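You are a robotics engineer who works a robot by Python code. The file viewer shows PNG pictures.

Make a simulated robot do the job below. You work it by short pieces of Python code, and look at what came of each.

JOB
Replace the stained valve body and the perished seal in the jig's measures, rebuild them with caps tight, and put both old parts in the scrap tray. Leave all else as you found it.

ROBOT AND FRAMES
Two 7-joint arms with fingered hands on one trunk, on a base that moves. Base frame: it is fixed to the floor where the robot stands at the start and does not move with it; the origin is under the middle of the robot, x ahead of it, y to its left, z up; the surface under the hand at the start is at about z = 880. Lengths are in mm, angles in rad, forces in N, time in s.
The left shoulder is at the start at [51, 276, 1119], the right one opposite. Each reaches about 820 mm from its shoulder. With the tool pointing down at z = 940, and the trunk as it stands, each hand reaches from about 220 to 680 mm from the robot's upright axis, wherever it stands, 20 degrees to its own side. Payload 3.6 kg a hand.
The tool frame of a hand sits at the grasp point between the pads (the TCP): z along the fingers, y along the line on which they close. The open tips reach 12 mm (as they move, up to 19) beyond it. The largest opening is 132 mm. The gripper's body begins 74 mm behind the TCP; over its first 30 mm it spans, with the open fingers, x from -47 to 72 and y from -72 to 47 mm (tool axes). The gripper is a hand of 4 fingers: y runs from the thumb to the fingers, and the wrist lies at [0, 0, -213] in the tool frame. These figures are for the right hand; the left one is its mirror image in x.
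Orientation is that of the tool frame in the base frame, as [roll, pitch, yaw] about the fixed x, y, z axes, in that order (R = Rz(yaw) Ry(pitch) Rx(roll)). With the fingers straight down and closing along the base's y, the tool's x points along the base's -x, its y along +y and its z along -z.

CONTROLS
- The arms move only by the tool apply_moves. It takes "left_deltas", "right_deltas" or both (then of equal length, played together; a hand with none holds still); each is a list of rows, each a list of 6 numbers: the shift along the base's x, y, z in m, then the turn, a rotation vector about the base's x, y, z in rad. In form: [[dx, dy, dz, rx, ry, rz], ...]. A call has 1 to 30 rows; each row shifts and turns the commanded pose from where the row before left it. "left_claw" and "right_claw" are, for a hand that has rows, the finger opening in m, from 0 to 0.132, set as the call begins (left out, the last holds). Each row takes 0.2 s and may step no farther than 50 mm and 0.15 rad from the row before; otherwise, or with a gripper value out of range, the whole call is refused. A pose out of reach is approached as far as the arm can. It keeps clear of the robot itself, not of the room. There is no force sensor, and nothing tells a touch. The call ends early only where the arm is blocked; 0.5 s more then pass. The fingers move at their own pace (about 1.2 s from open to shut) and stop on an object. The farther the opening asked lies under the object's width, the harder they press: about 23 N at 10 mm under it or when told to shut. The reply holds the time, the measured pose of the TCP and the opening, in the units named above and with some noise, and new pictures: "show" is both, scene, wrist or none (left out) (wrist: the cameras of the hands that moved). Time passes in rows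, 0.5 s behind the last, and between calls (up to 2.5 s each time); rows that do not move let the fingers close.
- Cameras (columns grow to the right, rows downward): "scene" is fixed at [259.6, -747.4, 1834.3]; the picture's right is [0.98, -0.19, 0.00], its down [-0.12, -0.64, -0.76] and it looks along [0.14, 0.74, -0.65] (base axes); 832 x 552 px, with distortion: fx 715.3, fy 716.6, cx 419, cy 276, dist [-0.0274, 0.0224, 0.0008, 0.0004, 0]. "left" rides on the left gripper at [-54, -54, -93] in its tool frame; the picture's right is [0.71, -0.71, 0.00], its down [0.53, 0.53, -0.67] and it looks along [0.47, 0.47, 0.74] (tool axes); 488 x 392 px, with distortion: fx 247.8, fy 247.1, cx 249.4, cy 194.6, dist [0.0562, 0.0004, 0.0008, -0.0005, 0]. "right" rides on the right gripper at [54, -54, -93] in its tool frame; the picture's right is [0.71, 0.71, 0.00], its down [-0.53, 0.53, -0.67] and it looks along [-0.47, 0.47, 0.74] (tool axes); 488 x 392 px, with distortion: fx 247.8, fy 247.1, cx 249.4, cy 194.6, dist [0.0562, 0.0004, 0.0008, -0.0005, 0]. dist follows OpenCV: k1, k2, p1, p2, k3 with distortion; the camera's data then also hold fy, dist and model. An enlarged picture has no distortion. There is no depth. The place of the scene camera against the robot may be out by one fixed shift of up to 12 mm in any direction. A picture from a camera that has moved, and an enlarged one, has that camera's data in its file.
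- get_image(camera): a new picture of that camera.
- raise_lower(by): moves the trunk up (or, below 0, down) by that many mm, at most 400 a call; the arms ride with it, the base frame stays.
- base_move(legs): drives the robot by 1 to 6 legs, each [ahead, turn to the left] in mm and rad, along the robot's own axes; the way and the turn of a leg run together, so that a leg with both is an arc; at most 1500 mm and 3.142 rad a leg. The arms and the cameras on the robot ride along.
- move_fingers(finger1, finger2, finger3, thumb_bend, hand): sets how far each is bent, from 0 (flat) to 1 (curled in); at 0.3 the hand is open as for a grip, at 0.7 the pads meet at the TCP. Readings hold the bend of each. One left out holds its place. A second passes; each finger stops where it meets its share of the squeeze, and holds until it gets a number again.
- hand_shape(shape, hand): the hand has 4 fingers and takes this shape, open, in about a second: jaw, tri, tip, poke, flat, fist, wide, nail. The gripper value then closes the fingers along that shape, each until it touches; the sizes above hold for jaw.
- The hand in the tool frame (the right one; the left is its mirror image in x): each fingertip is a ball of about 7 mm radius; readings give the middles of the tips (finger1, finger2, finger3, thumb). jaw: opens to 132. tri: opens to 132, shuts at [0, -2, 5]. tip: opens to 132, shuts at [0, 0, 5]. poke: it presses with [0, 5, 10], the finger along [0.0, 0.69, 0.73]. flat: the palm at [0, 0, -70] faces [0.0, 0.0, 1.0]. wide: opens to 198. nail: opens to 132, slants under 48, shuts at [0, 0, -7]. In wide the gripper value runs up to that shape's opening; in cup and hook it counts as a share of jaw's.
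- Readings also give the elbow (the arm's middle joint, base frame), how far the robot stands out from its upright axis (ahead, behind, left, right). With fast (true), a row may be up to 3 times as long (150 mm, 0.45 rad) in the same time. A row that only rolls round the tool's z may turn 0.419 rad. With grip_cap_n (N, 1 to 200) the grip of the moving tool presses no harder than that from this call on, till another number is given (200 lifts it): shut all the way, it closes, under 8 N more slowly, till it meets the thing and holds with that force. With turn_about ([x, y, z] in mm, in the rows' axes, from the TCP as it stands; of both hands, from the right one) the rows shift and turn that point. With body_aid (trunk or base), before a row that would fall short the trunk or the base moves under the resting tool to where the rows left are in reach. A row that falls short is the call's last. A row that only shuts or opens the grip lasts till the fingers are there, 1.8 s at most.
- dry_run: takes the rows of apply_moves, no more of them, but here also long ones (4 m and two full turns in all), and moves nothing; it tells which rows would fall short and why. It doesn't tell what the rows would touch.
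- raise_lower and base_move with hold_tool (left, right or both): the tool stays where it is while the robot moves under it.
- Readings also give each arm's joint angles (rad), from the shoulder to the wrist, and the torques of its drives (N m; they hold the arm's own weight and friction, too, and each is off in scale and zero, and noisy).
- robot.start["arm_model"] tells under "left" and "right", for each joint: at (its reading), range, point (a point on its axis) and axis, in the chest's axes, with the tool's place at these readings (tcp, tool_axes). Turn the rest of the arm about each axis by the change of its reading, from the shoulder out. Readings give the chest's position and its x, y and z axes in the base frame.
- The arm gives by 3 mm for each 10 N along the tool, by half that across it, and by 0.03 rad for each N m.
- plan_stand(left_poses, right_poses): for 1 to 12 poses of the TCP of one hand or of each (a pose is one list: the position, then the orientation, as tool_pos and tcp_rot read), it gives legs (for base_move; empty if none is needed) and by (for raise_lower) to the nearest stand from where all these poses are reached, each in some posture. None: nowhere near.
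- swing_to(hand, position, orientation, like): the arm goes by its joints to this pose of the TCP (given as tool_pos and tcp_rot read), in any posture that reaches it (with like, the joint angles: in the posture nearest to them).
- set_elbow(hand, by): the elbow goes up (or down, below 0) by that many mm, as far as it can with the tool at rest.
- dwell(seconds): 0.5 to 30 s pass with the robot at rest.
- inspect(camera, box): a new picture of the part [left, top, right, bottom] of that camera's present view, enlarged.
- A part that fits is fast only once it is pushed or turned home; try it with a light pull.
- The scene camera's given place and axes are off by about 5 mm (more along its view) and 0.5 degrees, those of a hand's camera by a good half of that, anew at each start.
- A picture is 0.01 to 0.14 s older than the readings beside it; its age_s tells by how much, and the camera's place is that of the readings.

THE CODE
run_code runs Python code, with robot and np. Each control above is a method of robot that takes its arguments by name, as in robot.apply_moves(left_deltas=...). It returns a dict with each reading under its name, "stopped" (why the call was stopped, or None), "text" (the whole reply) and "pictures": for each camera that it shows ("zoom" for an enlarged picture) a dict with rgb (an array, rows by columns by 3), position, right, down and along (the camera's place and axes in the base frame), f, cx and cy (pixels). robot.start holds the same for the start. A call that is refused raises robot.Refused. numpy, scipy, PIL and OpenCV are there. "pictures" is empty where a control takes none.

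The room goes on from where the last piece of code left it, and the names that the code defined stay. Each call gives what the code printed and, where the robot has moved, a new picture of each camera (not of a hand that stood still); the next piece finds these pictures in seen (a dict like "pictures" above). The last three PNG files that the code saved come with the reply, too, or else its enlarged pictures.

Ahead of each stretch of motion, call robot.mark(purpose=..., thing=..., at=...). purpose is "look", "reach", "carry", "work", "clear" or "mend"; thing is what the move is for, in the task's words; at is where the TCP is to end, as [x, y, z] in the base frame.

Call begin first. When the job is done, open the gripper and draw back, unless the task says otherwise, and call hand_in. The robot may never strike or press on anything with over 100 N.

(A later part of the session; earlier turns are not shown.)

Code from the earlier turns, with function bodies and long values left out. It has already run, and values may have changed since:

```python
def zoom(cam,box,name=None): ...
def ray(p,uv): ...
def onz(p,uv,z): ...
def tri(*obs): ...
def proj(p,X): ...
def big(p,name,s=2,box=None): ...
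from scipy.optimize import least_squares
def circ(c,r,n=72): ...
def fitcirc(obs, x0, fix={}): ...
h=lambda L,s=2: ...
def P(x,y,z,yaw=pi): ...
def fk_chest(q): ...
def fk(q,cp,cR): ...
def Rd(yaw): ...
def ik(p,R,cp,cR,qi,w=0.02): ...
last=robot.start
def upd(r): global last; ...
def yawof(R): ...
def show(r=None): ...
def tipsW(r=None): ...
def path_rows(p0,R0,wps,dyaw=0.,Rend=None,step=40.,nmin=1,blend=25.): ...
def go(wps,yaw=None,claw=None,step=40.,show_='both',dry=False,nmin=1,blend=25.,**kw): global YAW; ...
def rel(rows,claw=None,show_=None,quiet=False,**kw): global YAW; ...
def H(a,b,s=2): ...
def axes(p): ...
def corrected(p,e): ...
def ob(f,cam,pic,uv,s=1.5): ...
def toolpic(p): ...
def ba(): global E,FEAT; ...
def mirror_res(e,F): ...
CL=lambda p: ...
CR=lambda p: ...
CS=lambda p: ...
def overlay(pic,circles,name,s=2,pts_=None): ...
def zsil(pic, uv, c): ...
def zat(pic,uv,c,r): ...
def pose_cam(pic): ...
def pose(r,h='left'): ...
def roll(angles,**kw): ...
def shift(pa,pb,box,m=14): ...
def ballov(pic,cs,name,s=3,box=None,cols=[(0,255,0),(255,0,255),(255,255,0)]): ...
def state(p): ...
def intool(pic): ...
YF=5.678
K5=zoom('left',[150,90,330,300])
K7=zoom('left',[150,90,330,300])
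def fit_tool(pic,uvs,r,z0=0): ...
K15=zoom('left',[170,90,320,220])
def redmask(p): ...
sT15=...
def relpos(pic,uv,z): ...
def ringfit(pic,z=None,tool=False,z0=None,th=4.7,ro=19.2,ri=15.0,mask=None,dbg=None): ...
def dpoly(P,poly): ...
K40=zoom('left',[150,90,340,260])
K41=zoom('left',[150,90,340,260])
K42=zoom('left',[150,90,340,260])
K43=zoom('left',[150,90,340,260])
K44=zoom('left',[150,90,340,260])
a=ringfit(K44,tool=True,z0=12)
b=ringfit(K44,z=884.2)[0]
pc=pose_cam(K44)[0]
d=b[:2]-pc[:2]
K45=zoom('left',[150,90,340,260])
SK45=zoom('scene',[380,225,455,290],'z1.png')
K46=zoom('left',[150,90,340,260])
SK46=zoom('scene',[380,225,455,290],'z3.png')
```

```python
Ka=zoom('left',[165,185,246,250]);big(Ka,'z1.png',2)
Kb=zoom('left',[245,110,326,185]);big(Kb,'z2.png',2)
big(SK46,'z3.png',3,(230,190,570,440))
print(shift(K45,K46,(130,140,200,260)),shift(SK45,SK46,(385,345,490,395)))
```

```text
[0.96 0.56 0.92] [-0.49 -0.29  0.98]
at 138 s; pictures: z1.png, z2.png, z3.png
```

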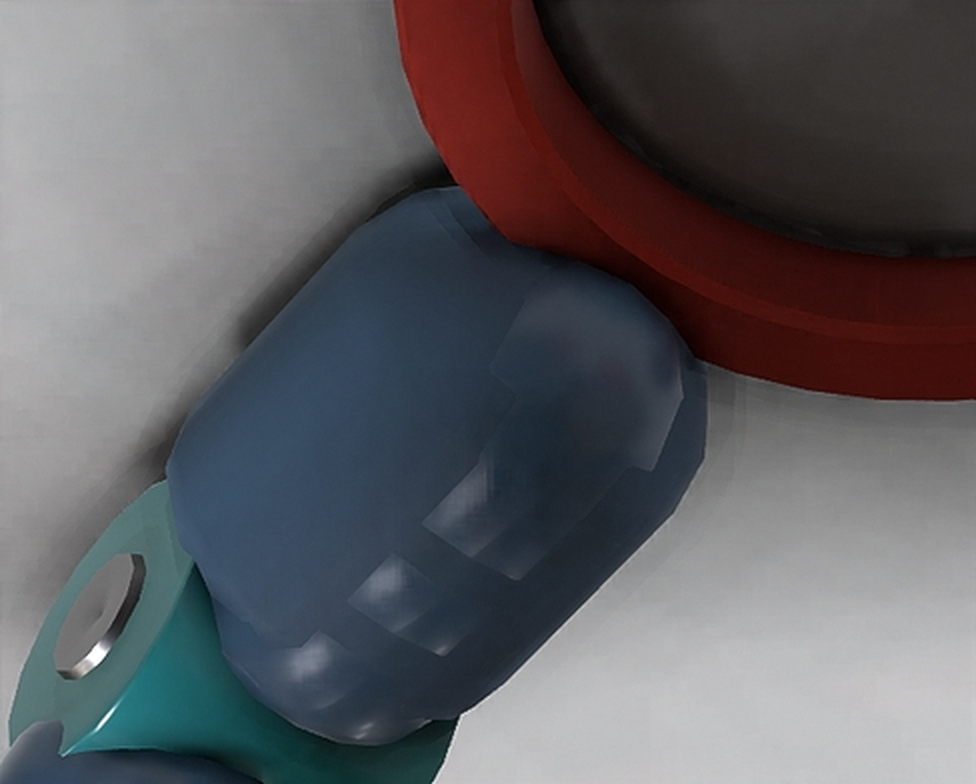

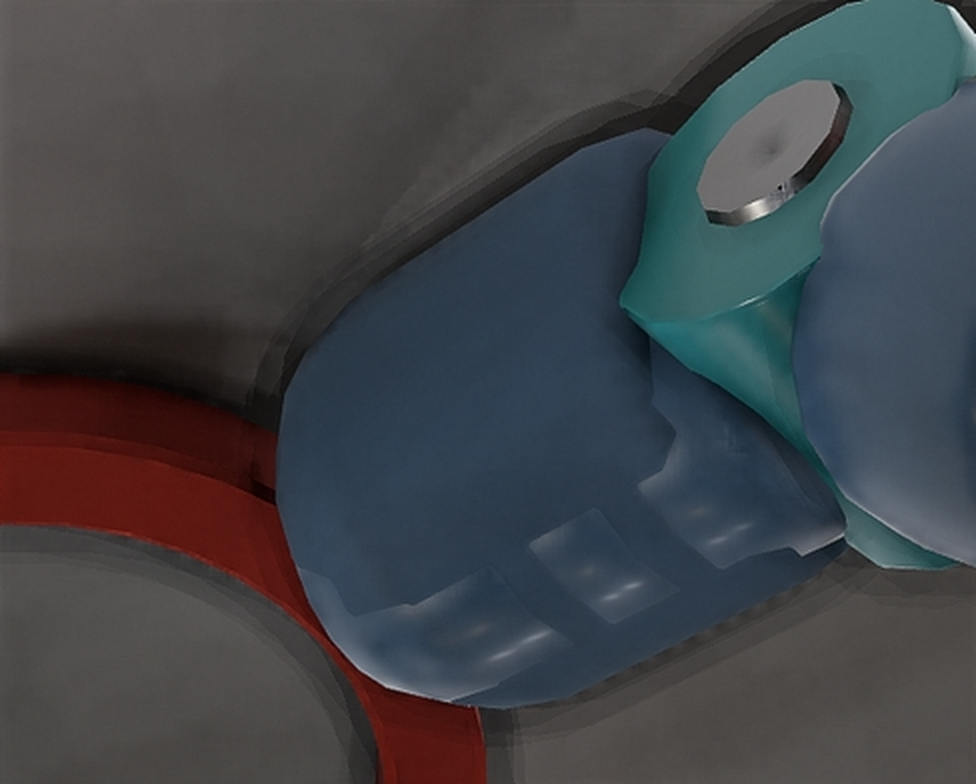

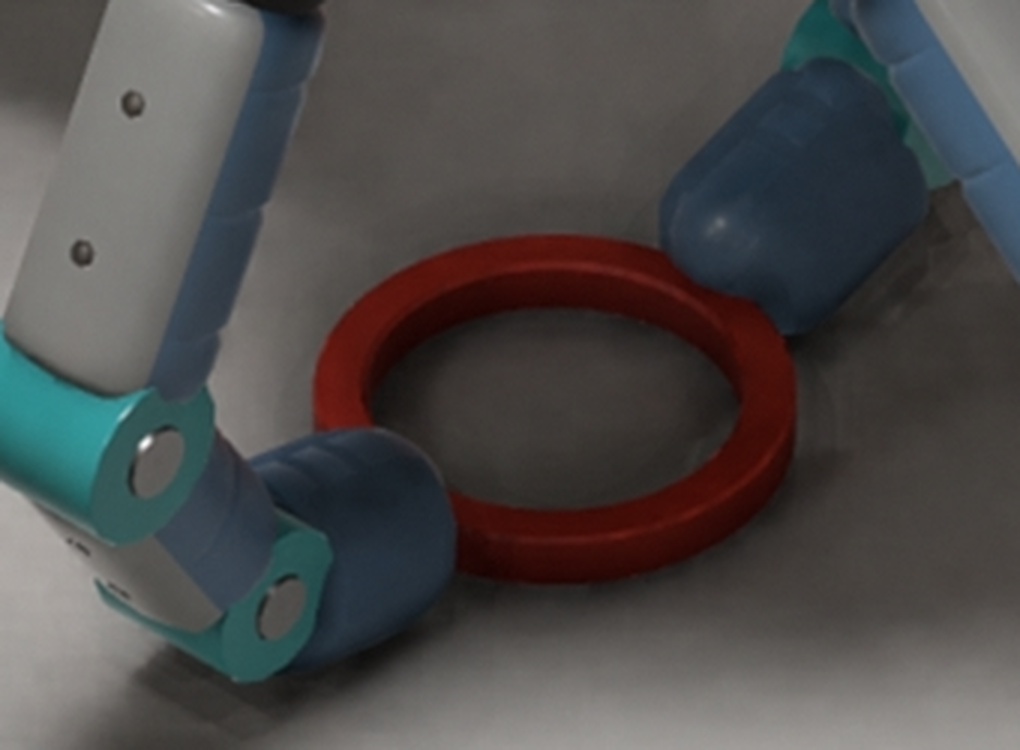

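```python
r=rel([[0,0,2],[0,0,3],[0,0,4]],show_='wrist')
K47=zoom('left',[150,90,340,260]);big(K47,'z2.png',2)
SK47=zoom('scene',[380,225,455,290],'z3.png')
```

```text
t 139.0 stop None pos [472.17 361.33 886.42] rot [3.139, 0.001, -0.904] open 34.1
  tips [[-87.3, -0.3, -1.7], [0.0, 22.8, -8.3], [83.0, -0.9, 0.3], [0.1, -24.0, -6.0]] bend [0.15, 0.65, 0.2, 0.53]
  q [1.227, 1.333, -1.189, 1.815, -1.529, 1.454, 1.419] tau [10.58, 5.12, 5.85, -1.03, -0.2, 0.06, -0.02] elbow [241.5, 535.3, 1138.1] chest [24.1, -0.9, 1102.9]
at 139 s; pictures: scene, left, z2.png, z3.png
```

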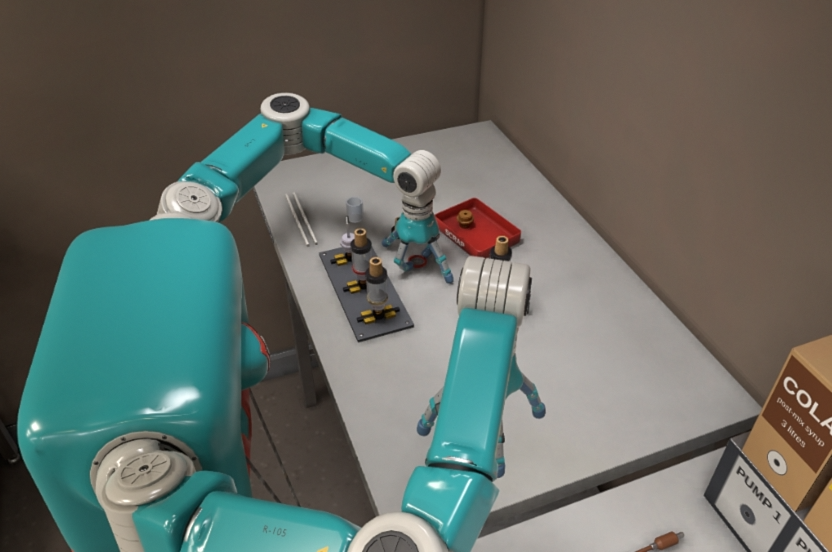

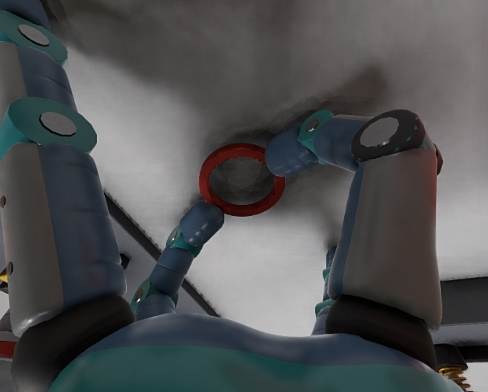

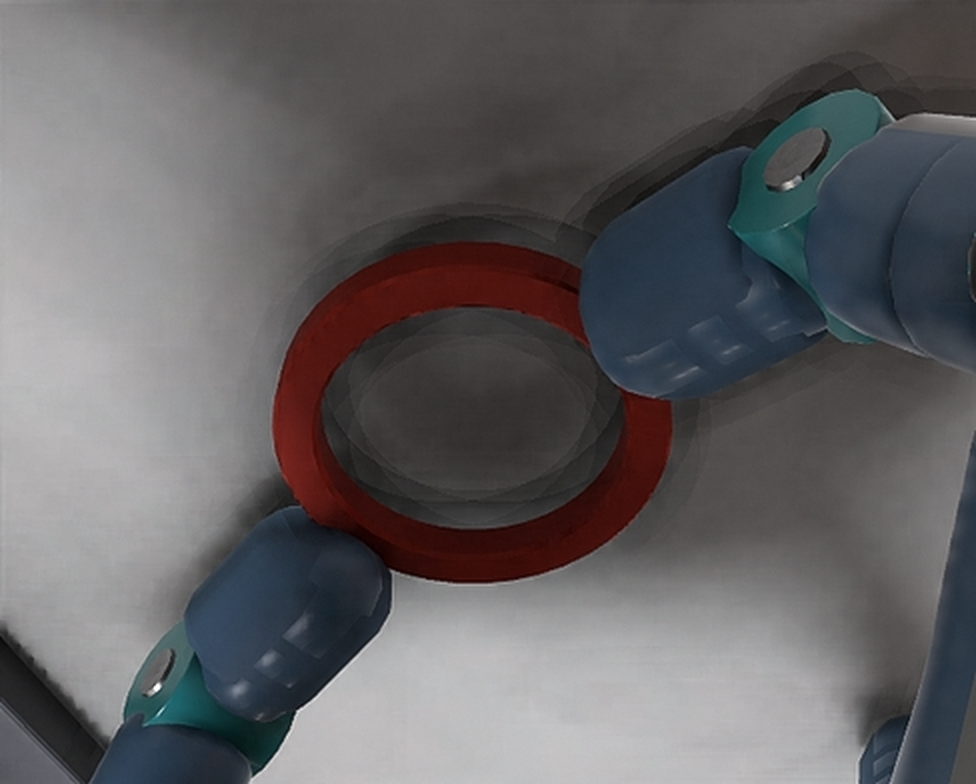

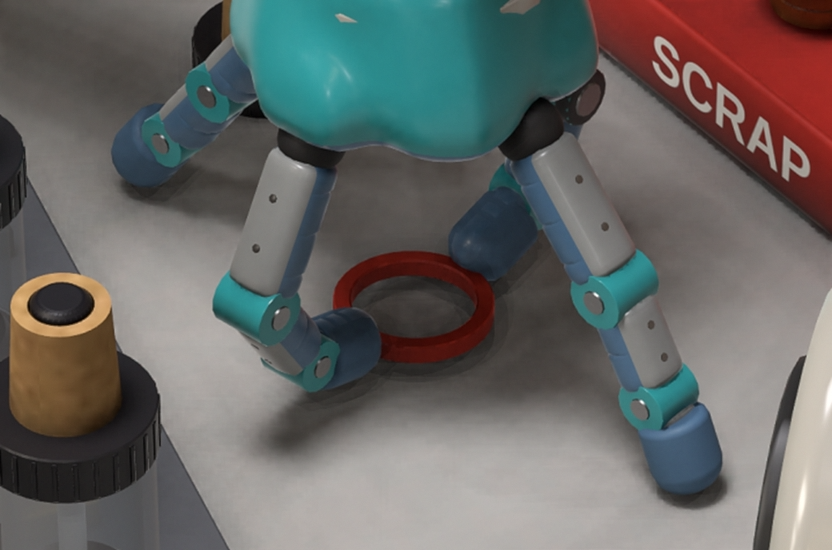

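```python
K48=zoom('left',[150,90,340,260]);big(K48,'z2.png',2)
print(shift(K47,K48,(130,140,200,260)),shift(K47,K48,(200,115,280,165)),shift(K47,K48,(200,255,320,300)))
r=rel([[0,0,6],[0,0,8]],show_='wrist')
K49=zoom('left',[150,90,340,260]);big(K49,'z3.png',2)
```

```text
[-0.02 -0.01  1.  ] [-0.    0.01  0.99] [0.01 0.02 1.  ]
t 139.9 stop None pos [471.54 360.46 901.13] rot [3.139, 0.001, -0.904] open 34.0
  tips [[-87.3, -0.3, -1.7], [0.0, 22.8, -8.3], [79.9, -0.8, 2.3], [0.1, -24.0, -6.0]] bend [0.15, 0.65, 0.23, 0.53]
  q [1.25, 1.342, -1.175, 1.817, -1.508, 1.484, 1.417] tau [10.84, 5.5, 5.85, -0.98, -0.12, 0.12, 0.04] elbow [239.9, 534.8, 1138.4] chest [24.1, -0.8, 1102.9]
at 140 s; pictures: scene, left, z2.png, z3.png
```

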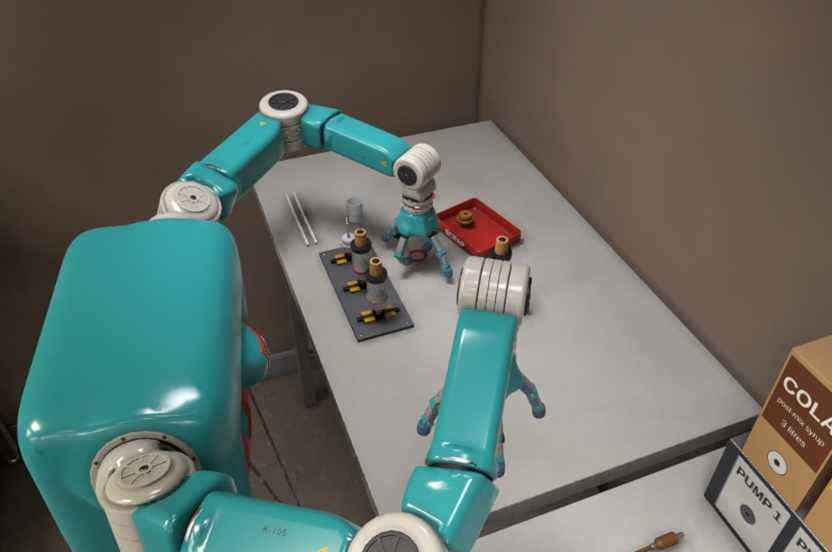

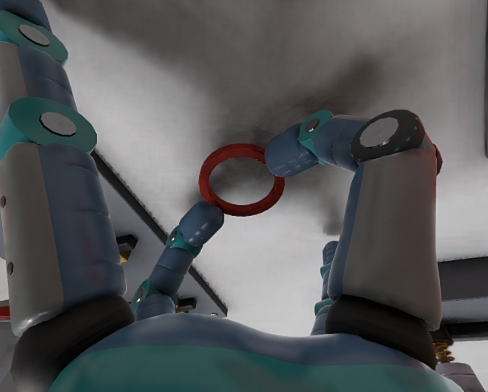

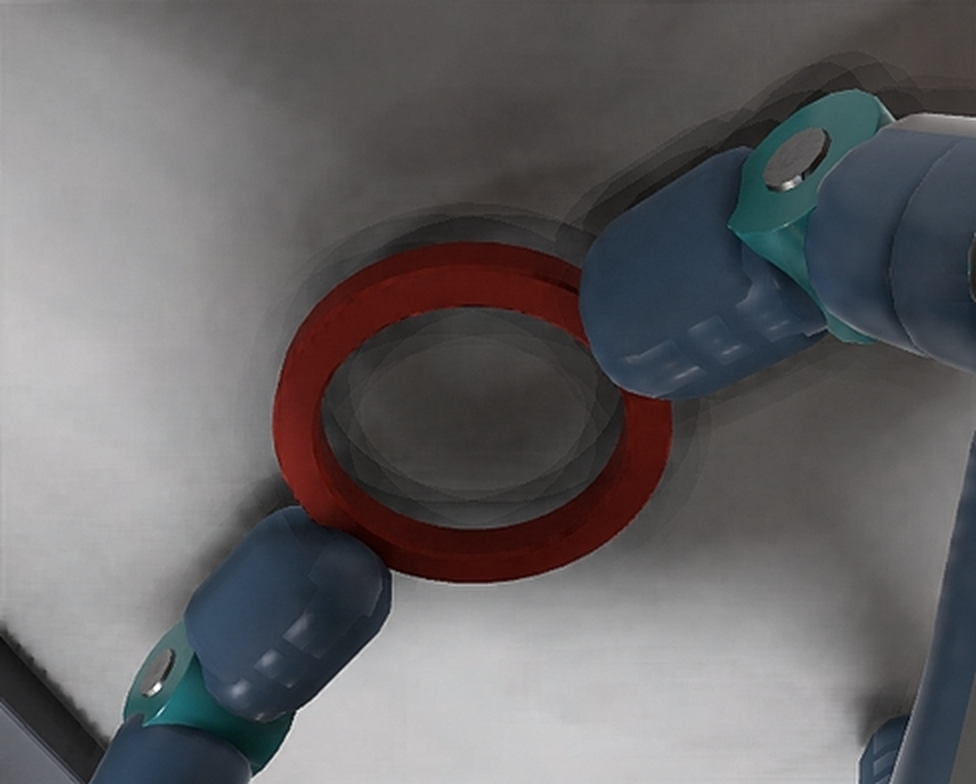

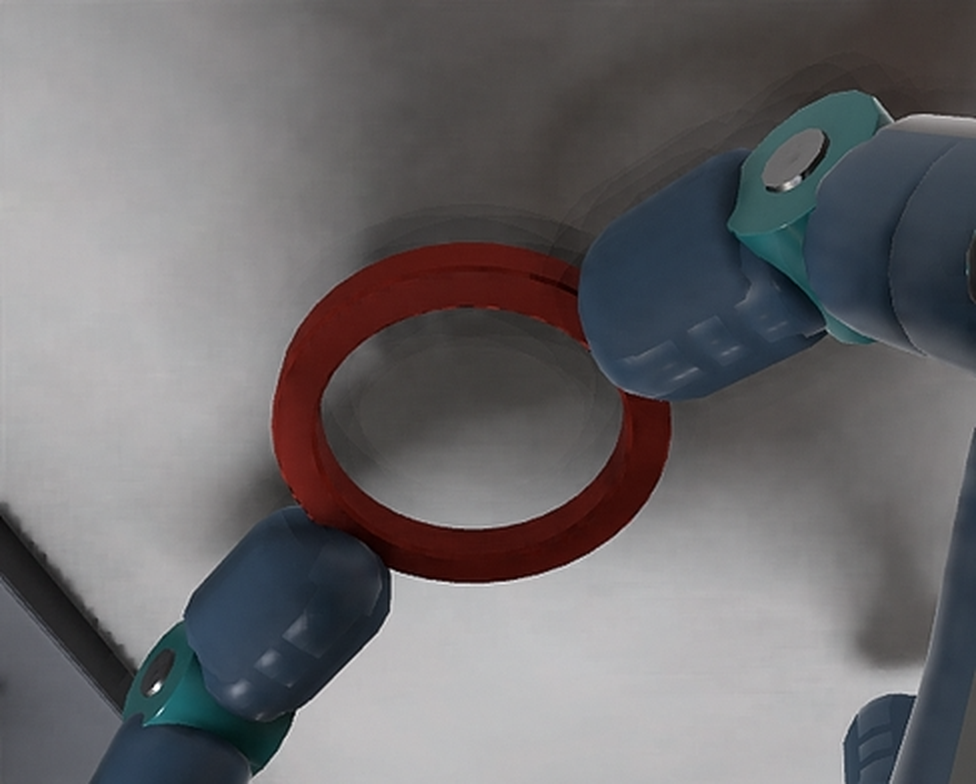

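```python
def fit_tilt(q,groups,x0):
    # groups: list of (uvs, radius, offset along the ring's axis); x: centre, two slopes
    def res(x):
        n=np.array([x[3],x[4],1.]);n/=np.linalg.norm(n);o_=[]
        for uvs,rad,off in groups:
            c=x[:3]+off*n
            for uv in uvs:
                o,d=ray(q,uv);X=o+d*((c-o)@n)/(d@n);o_.append(np.linalg.norm(X-c)-rad)
        return o_
    s=least_squares(res,np.r_[x0,0,0]);return s.x[:3],np.degrees(s.x[3:]),round(float(np.std(s.fun)),2)
g49=[(h([(470,264),(380,283),(310,335),(273,425),(295,495),(480,582),(570,565),(640,515),(670,430)]),19.2,0),(h([(470,306),(380,330),(328,385),(470,553),(570,530)]),15.0,0)]
print(fit_tilt(intool(K49),g49,[0,0,-3]))
print(fit_tilt(intool(K15),[(sT15,19.2,0),(h([(478,318),(283,460),(478,623),(669,460)]),15.0,0)],[0,0,8]))
r=go([(471,360,990),(430,378,1032),(338.2,394.6,1030),(338.2,394.6,990),(338.2,394.6,956)],yaw=YF,step=26,blend=18)
K50=zoom('left',[150,90,340,260]);big(K50,'z2.png',2)
SK50=zoom('scene',[310,190,390,275],'z3.png')
```

```text
(array([-0.5 , -0.62, -4.21]), array([1.24, 1.53]), 0.14)
(array([-0.73, -1.37,  6.53]), array([-1.49,  0.22]), 0.14)
t 143.0 stop None pos [337.85 394.27 955.5 ] rot [3.139, -0.004, -0.608] open 34.0
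  tips [[-87.3, -0.3, -1.7], [0.0, 22.8, -8.3], [79.9, -0.8, 2.3], [0.1, -24.0, -6.0]] bend [0.15, 0.65, 0.23, 0.53]
  q [1.199, 1.819, -1.075, 2.285, -1.319, 1.431, 1.737] tau [5.96, 5.03, 5.03, -1.65, -0.15, 0.02, -0.01] elbow [112.9, 574.6, 1200.7] chest [24.0, -0.8, 1102.9]
at 143 s; pictures: scene, left, z2.png, z3.png
```

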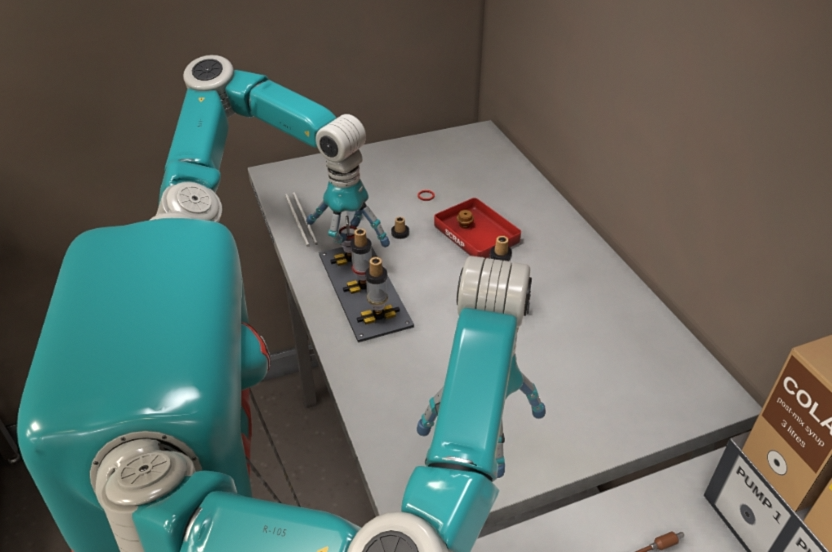

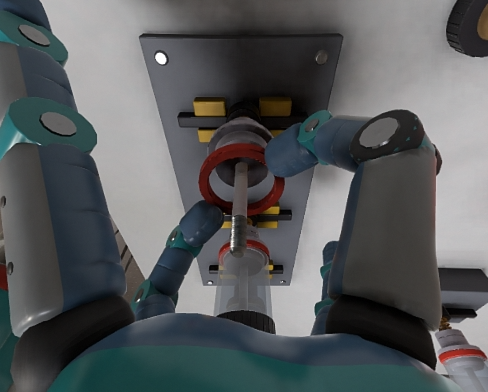

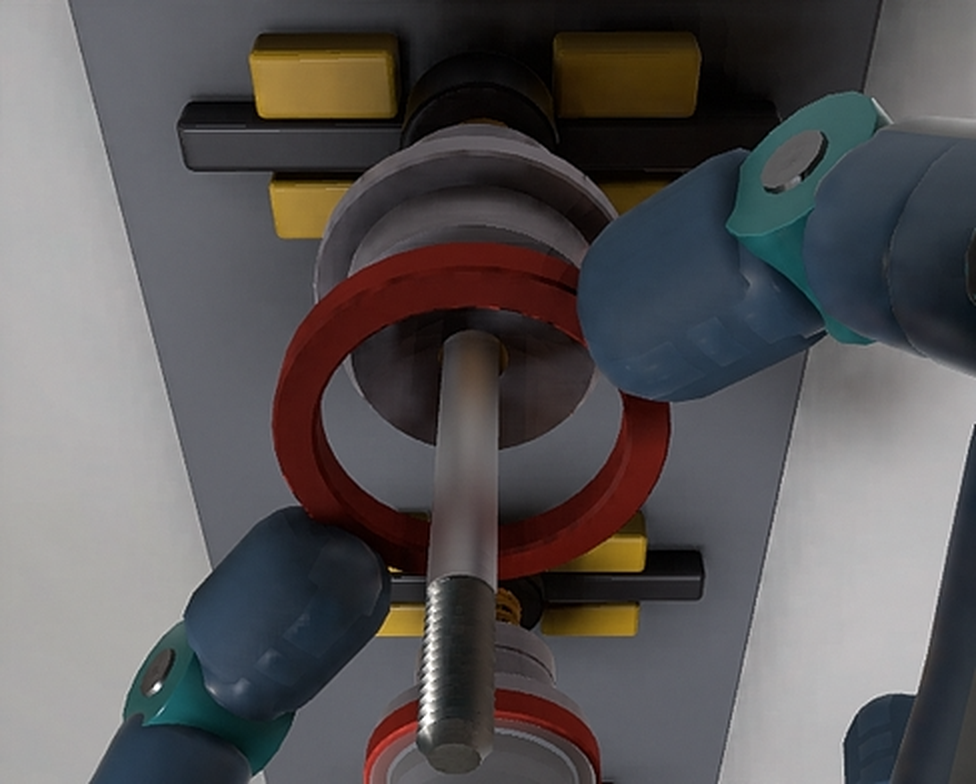

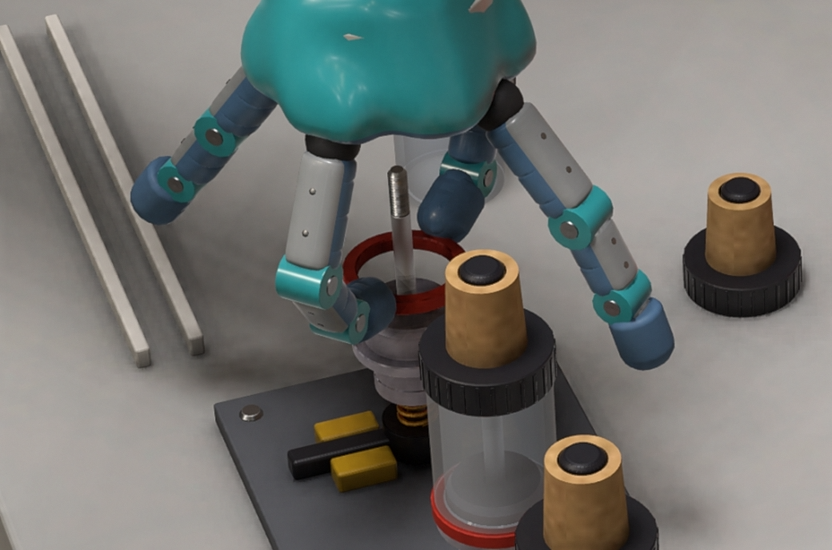

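```python
big(SK50,'z1.png',5,(330,215,490,375))
s1=ringfit(K50,z0=958) if False else None
a=fitcirc([(CL(K50),g49[0][0])],[338,394.5,958,19.2],{3:19.2});print('seal',a)
for z in (957,958,959,960): print(z,fitcirc([(CL(K50),g49[0][0])],[338,394.5,z,19.2],{2:z}))
bT50=h([(353,350),(375,405),(420,440),(530,442),(575,410),(593,370)])
print('boss',onz(CL(K50),H(475,358),946),fitcirc([(CL(K50),h([(475,150),(400,165),(335,220),(315,280),(560,168),(610,215)]))],[338,394.5,934.4,18.06],{2:934.4,3:18.06}))
```

```text
seal (array([337.7 , 395.7 , 960.78,  19.2 ]), 0.28)
957 (array([338.13, 392.55, 957.  ,  20.06]), 0.29)
958 (array([338.02, 393.38, 958.  ,  19.83]), 0.29)
959 (array([337.9 , 394.21, 959.  ,  19.6 ]), 0.29)
960 (array([337.79, 395.04, 960.  ,  19.37]), 0.28)
boss [337.62 394.99 946.  ] (array([337.54, 394.84, 934.4 ,  18.06]), 0.14)
at 143 s; pictures: z1.png
```

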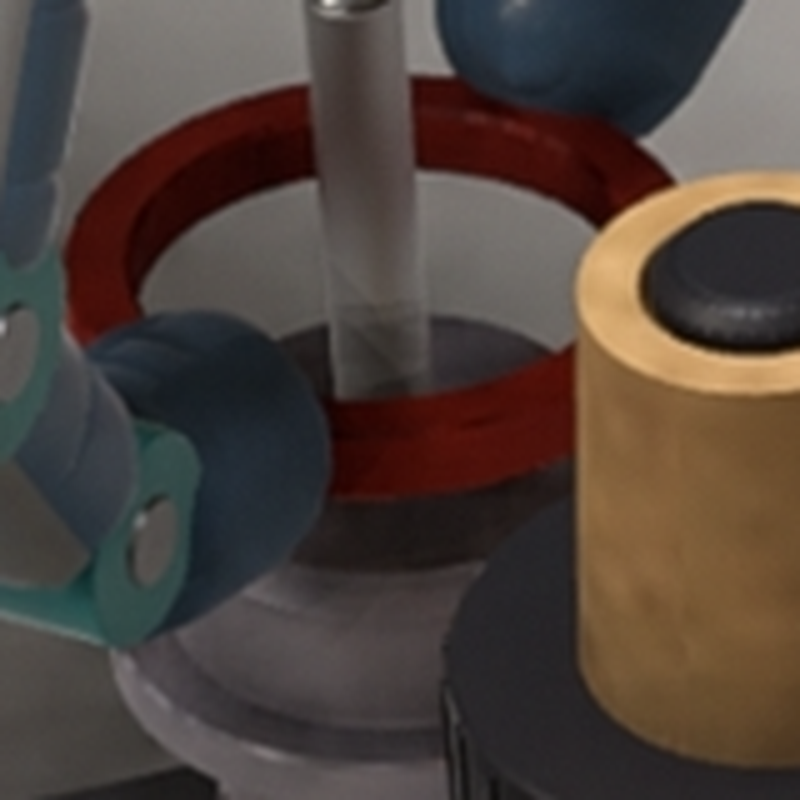

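```python
c5=lambda L,ox=330,oy=215,s=5:[(ox+(a+.5)/s-.5,oy+(b+.5)/s-.5) for a,b in L]
sS=c5([(66,275),(100,190),(190,122),(300,84),(420,75),(660,172),(370,438),(480,420),(560,392)])
a=fitcirc([(CL(K50),g49[0][0]),(CS(SK50),sS)],[338,394.5,958,19.2]);print(a)
fS=c5([(112,660),(160,700),(260,745),(370,758),(440,755)])
print(fitcirc([(CL(K50),h([(475,150),(400,165),(335,220),(315,280),(560,168),(610,215)])),(CS(SK50),fS)],[338,394.5,934.4,18.06]))
```

```text
(array([337.79, 394.8 , 959.84,  18.95]), 0.53)
(array([337.41, 394.8 , 934.71,  18.22]), 0.24)
at 143 s; pictures: none, as the robot has not moved
```

```python
r=rel([[-0.2,0.2,-6],[0,0,-4],[0,0,-3],[0,0,-3],[0,0,-2.5]],show_='wrist')
K51=zoom('left',[150,90,340,260]);big(K51,'z2.png',2)
SK51=zoom('scene',[310,190,390,275],'z3.png')
```

```text
t 144.4 stop None pos [338.55 394.74 937.12] rot [3.139, -0.004, -0.608] open 34.0
  tips [[-87.3, -0.3, -1.7], [0.0, 22.8, -8.3], [79.9, -0.8, 2.3], [0.1, -24.0, -6.0]] bend [0.15, 0.65, 0.23, 0.53]
  q [1.161, 1.808, -1.098, 2.293, -1.365, 1.386, 1.744] tau [5.37, 4.72, 5.2, -1.65, -0.22, -0.05, 0.02] elbow [117.2, 576.2, 1196.9] chest [24.0, -0.8, 1102.9]
at 144 s; pictures: scene, left, z2.png, z3.png
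```

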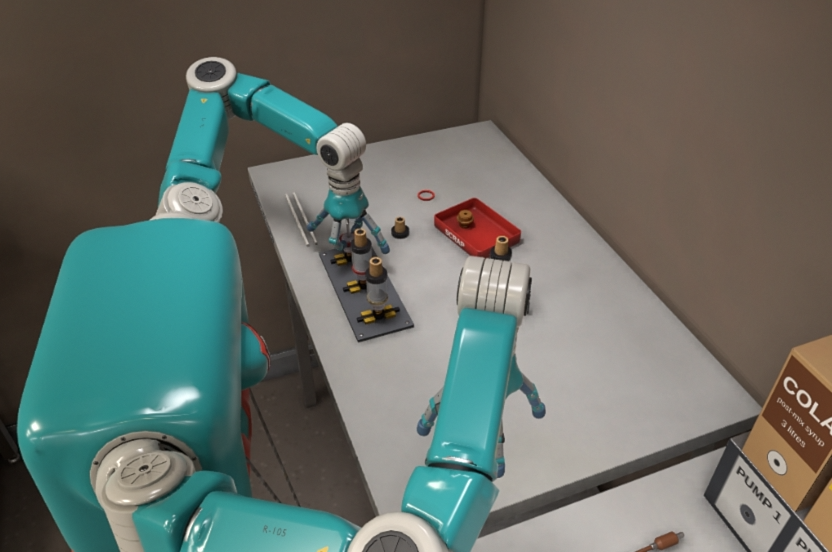

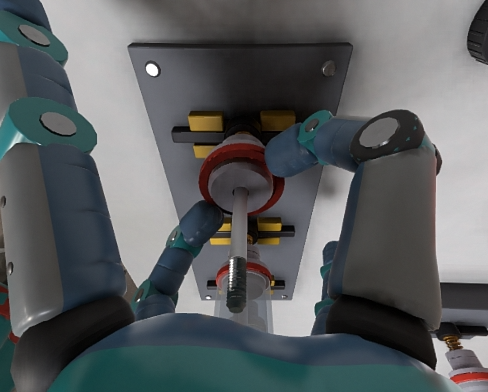

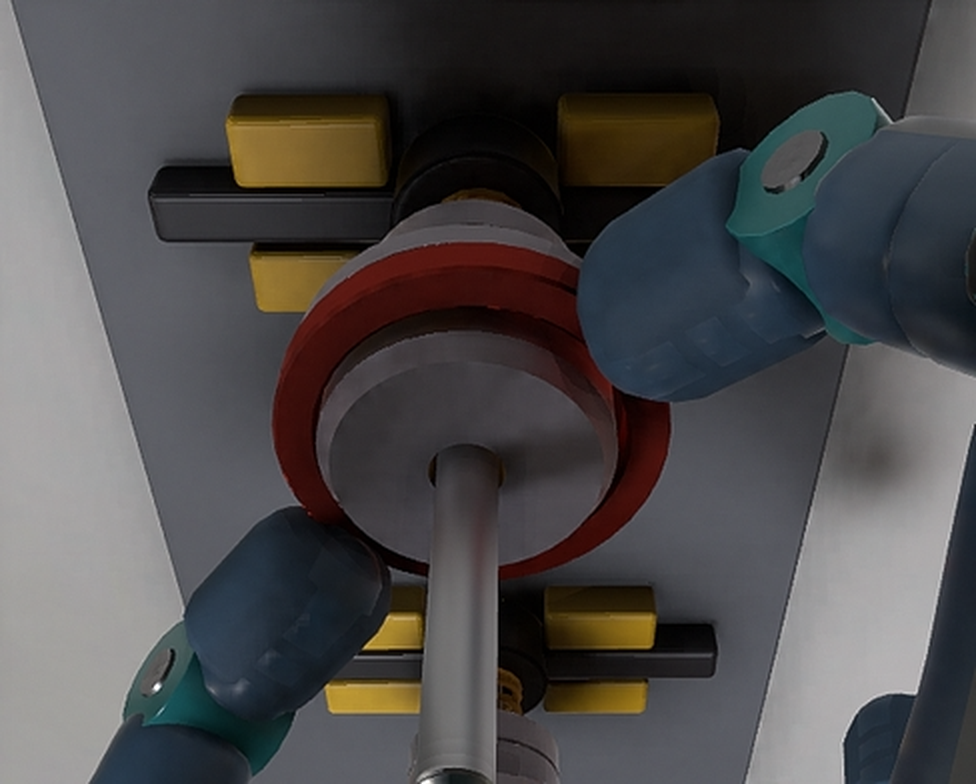

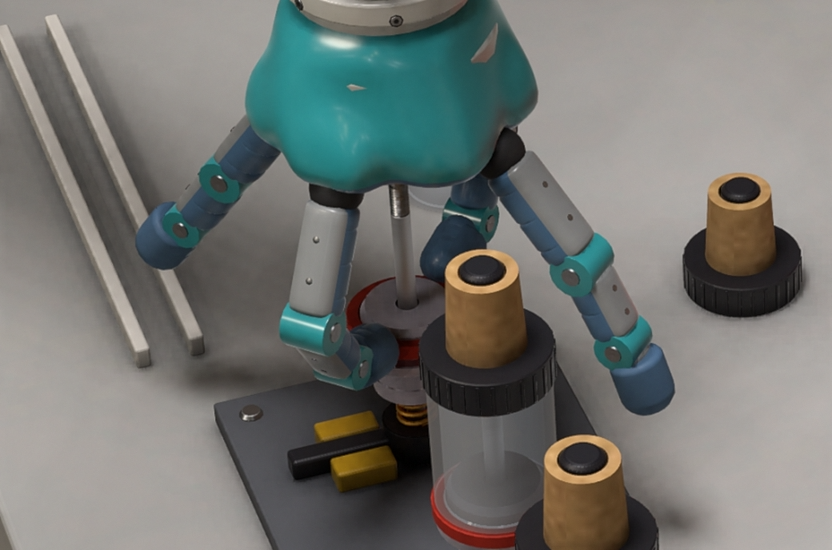

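```python
rel([[-0.3,0,-1.8]],quiet=True)
robot.mark(purpose='clear',thing='good seal of the rebuilt measure',at=[338,394.5,1028])
r=rel([[0,0,0],[0,0,0]],claw=48,show_='wrist')
K52=zoom('left',[150,90,340,260]);big(K52,'z2.png',2)
SK52=zoom('scene',[310,190,390,275],'z3.png')
```

```text
t 146.3 stop None pos [338.03 394.9  935.48] rot [3.139, -0.004, -0.608] open 48.7
  tips [[-92.6, -0.1, -5.9], [-0.8, 30.4, -7.6], [96.1, 0.3, -8.5], [-0.3, -31.4, -6.9]] bend [0.09, 0.59, 0.05, 0.47]
  q [1.155, 1.808, -1.1, 2.295, -1.37, 1.381, 1.744] tau [5.24, 4.72, 5.26, -1.32, -0.18, 0.01, 0.02] elbow [117.2, 576.2, 1196.9] chest [23.9, -0.9, 1102.9]
at 146 s; pictures: scene, left, z2.png, z3.png
```

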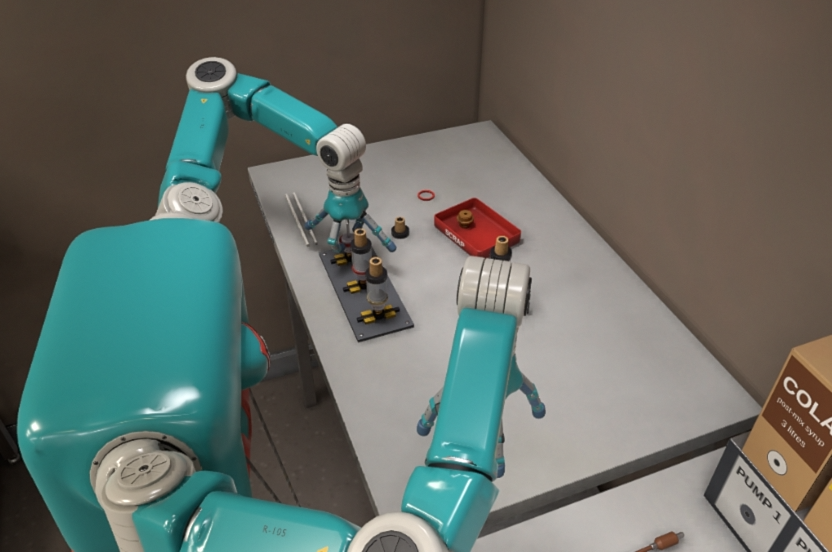

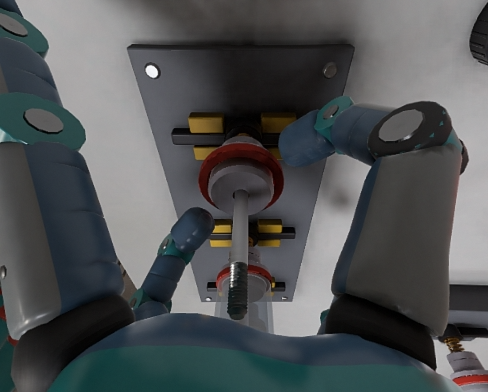

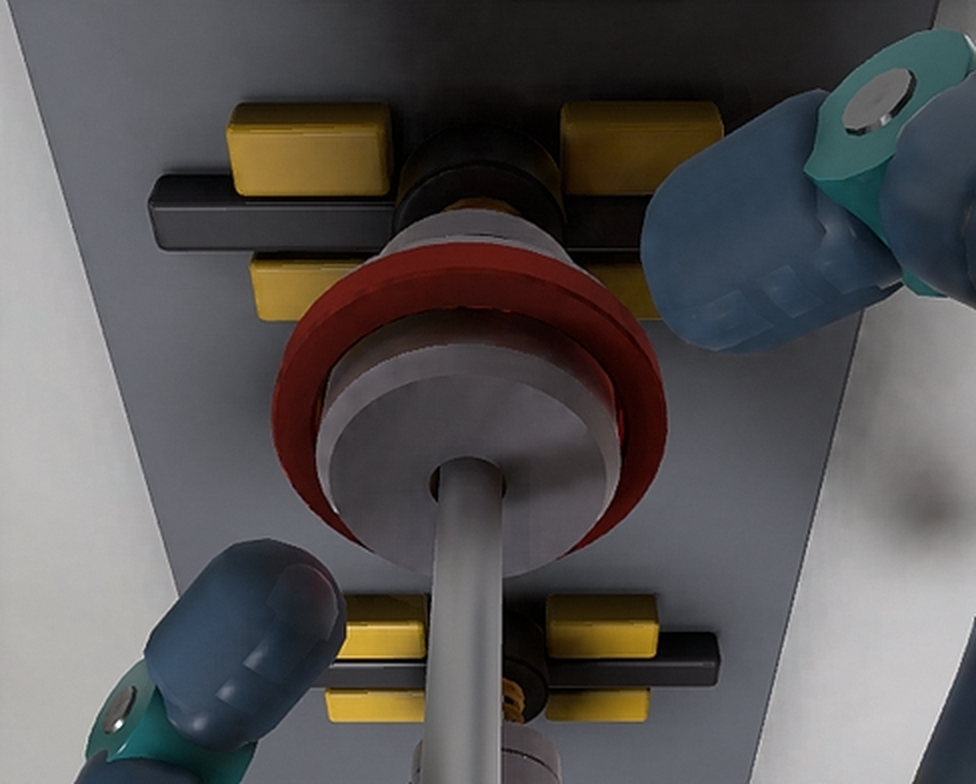

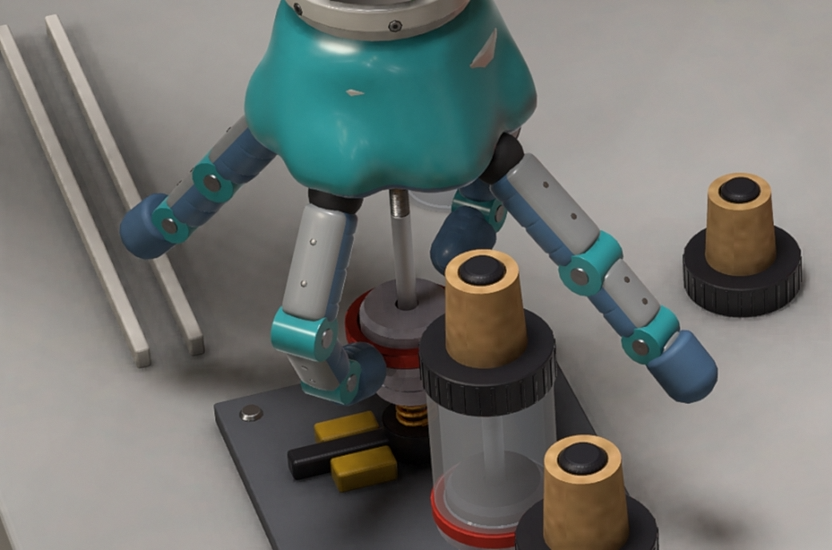

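```python
robot.mark(purpose='reach',thing='chamber of the rebuilt measure',at=[365.3,543.8,913])
r=go([(338,394.7,1024),(352,470,1020),(365.3,543.8,985)],step=34,blend=16,show_=None)
r=upd(robot.hand_shape(shape='jaw',hand='left'))
r=go([(365.3,543.8,950),(365.3,543.8,913)],claw=54,step=20,show_='wrist')
K53=zoom('left',[150,90,330,300]);big(K53,'z2.png',2)
SK53=zoom('scene',[310,165,420,275],'z3.png')
```

```text
t 148.6 stop None pos [364.1 544.8 984.5] rot [-3.137, 0.0, -0.606] open 48.8
  tips [[-92.6, -0.1, -5.9], [-0.8, 30.4, -7.6], [96.1, 0.3, -8.5], [-0.3, -31.4, -6.9]] bend [0.09, 0.59, 0.05, 0.47]
  q [1.108, 1.948, -1.084, 1.843, -1.251, 1.477, 1.168] tau [5.29, 6.81, 5.44, -1.9, -0.26, -0.02, 0.06] elbow [73.3, 572.7, 1215.8] chest [23.8, -0.9, 1102.9]
t 151.0 stop None pos [366.53 541.99 913.26] rot [-3.137, 0.0, -0.606] open 60.2
  tips [[-33.8, 0.3, 5.3], [-0.1, 34.5, 4.9], [34.7, -0.3, 4.9], [-0.3, -40.0, 5.9]] bend [0.53, 0.53, 0.53, 0.5]
  q [0.99, 1.901, -1.161, 1.88, -1.326, 1.279, 1.197] tau [5.78, 8.01, 5.39, -1.81, -0.13, 0.09, 0.07] elbow [90.2, 579.3, 1198.0] chest [23.9, -0.9, 1102.9]
at 151 s; pictures: scene, left, z2.png, z3.png
```

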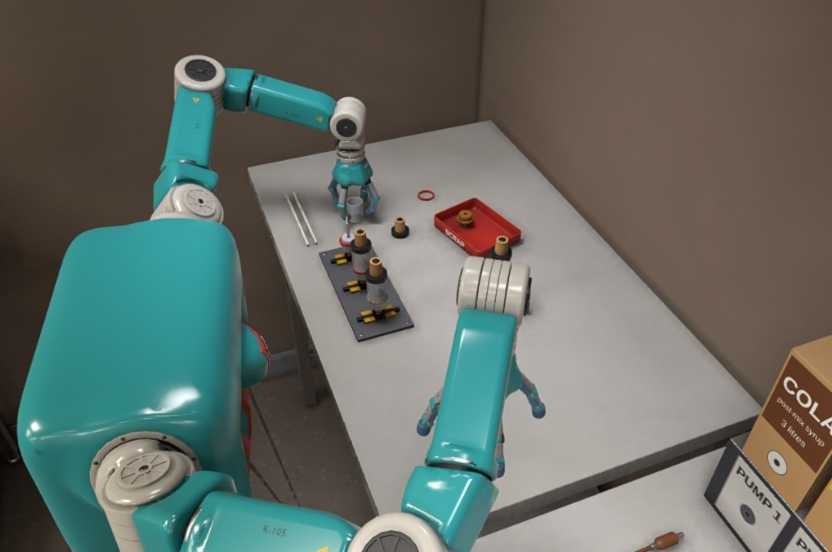

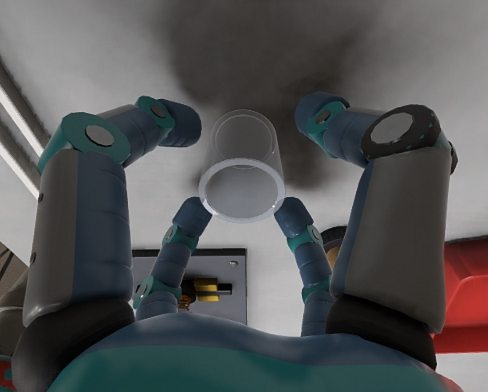

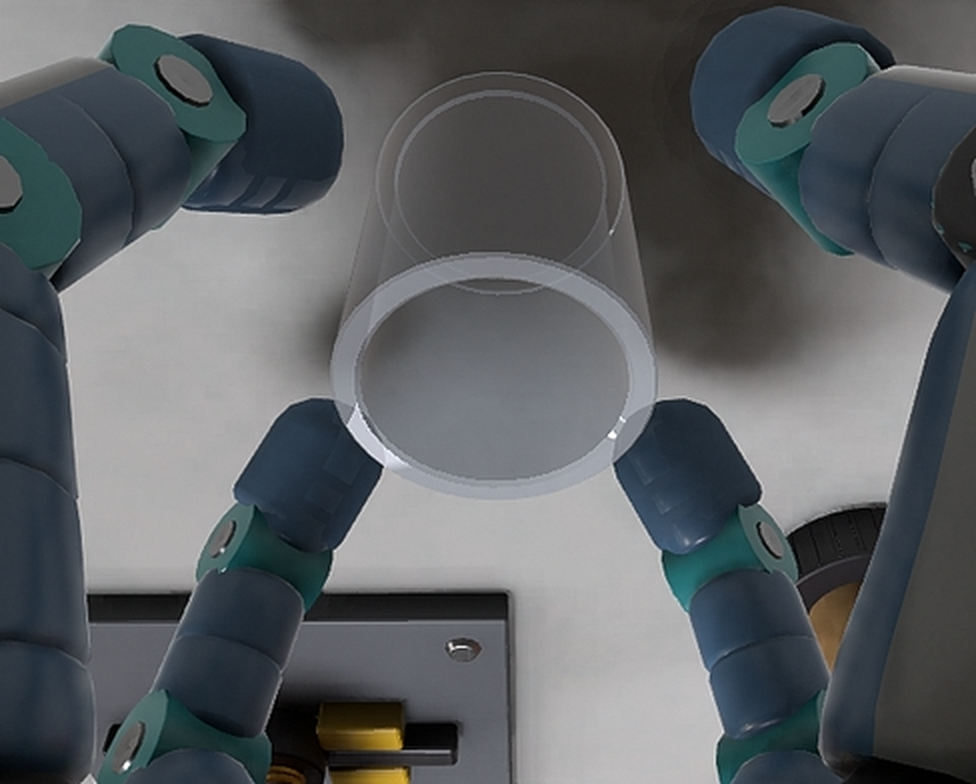

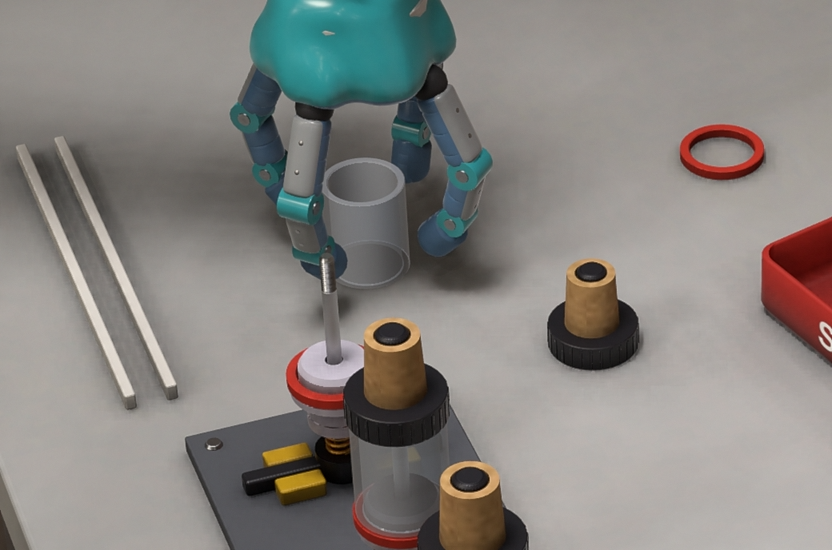

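```python
chT53=h([(494,252),(331,372),(494,499),(658,378),(378,288),(610,292),(378,460),(610,464)])
chB53=h([(500,71),(377,185),(500,293),(624,185),(412,103),(588,103)])
a=fit_tool(K53,chT53,18.4,-12);b=fit_tool(K53,chB53,18.4,33);print(a,b)
p,R=pose(last);d=R@np.r_[(a[0][:2]+b[0][:2])/2,0];print(d)
r=rel([[d[0]*0.8,d[1]*0.8,0],[0,0,0]],claw=45,show_='wrist')
K54=zoom('left',[150,90,330,300]);print(shift(K7,K54,(190,130,310,160)))
robot.mark(purpose='carry',thing='chamber of the rebuilt measure',at=[338,394.7,972])
r=rel([[0,0,0],[0,0,0],[0,0,0]],claw=30,grip_cap_n=5,show_='wrist')
K55=zoom('left',[150,90,330,300]);big(K55,'z2.png',2)
```

```text
(array([ -0.98,  -1.31, -10.82,  18.4 ]), 0.06) (array([-1.3 , -1.47, 33.4 , 18.4 ]), 0.08)
[-0.14  1.79  0.01]
t 152.0 stop None pos [365.26 543.18 913.88] rot [-3.137, 0.0, -0.606] open 44.6
  tips [[-28.1, 0.2, 4.1], [0.1, 27.8, 6.2], [27.7, -0.2, 4.9], [-0.6, -28.3, 4.6]] bend [0.57, 0.57, 0.57, 0.57]
  q [0.99, 1.902, -1.161, 1.878, -1.326, 1.279, 1.192] tau [5.13, 7.45, 5.43, -2.05, -0.17, 0.0, -0.01] elbow [87.8, 577.1, 1203.4] chest [23.9, -0.8, 1102.9]
[-0.65 -6.27  0.92]
t 153.2 stop None pos [365.26 543.18 913.88] rot [-3.137, 0.0, -0.606] open 35.9
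  tips [[-24.0, -0.3, 3.4], [0.1, 22.3, 4.9], [22.4, 0.1, 3.2], [0.5, -22.9, 6.2]] bend [0.6, 0.6, 0.61, 0.59]
  q [0.99, 1.902, -1.161, 1.878, -1.326, 1.279, 1.192] tau [5.58, 7.02, 5.24, -1.92, -0.16, 0.02, -0.03] elbow [87.8, 577.1, 1203.4] chest [23.9, -0.8, 1102.9]
at 153 s; pictures: scene, left, z2.png
```

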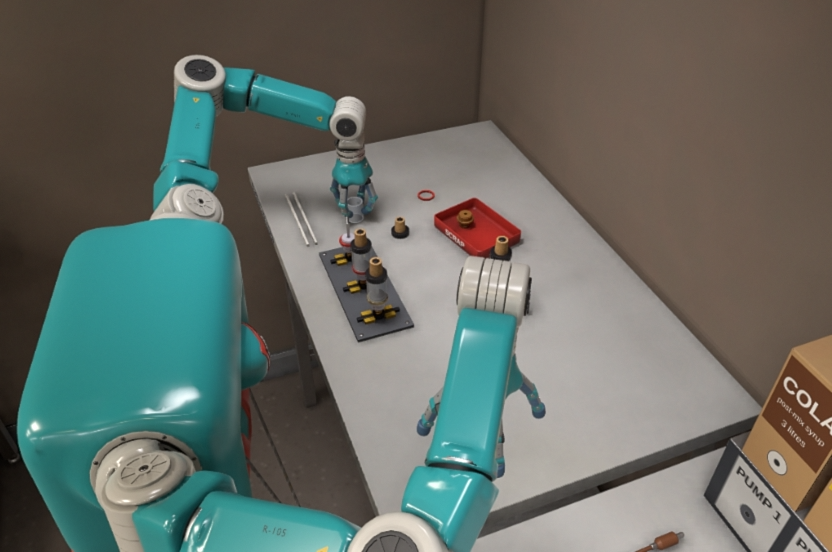

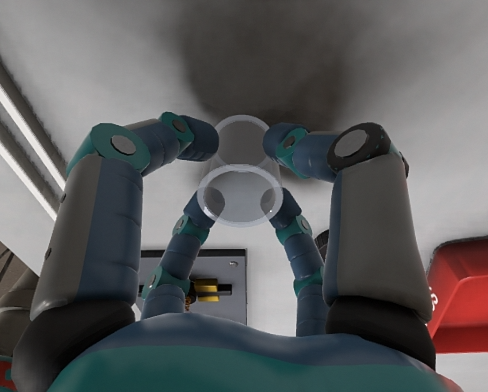

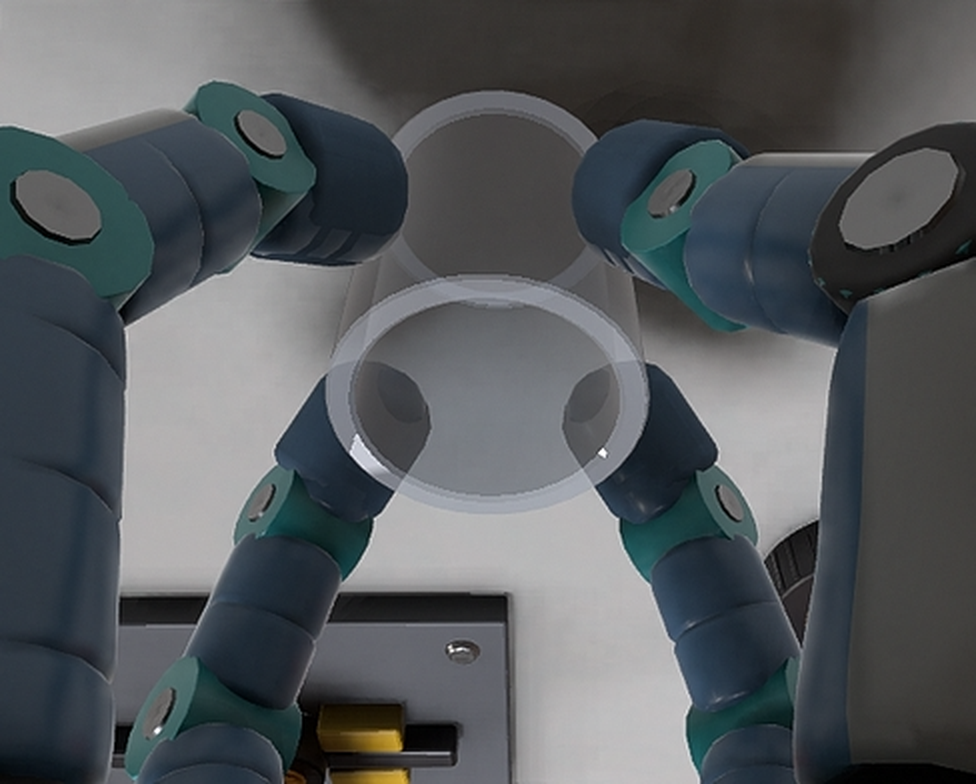

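```python
r=go([(365,543,990),(352,470,1048),(338.2,394.7,1048),(338.2,394.7,1015),(338.2,394.7,990)],step=30,blend=16)
K56=zoom('left',[150,90,330,300]);big(K56,'z2.png',2)
SK56=zoom('scene',[310,190,390,275],'z3.png')
print('chamber vs K5',shift(K5,K56,(215,38,290,62)),'seal vs K5',shift(K5,K56,(215,8,290,30),7))
```

```text
t 156.0 stop None pos [339.81 396.24 989.44] rot [3.135, 0.005, -0.605] open 36.4
  tips [[-24.3, 0.7, 5.6], [0.0, 23.9, 4.0], [24.4, -0.1, 3.9], [0.5, -22.9, 6.2]] bend [0.6, 0.6, 0.6, 0.59]
  q [1.134, 1.819, -0.888, 2.243, -1.237, 1.541, 1.723] tau [5.65, 5.6, 4.88, -1.85, -0.15, 0.02, -0.04] elbow [110.5, 572.8, 1203.3] chest [23.9, -0.8, 1102.9]
chamber vs K5 [-2.62  0.95  0.93] seal vs K5 [-3.29  2.1   0.89]
at 156 s; pictures: scene, left, z2.png, z3.png
```

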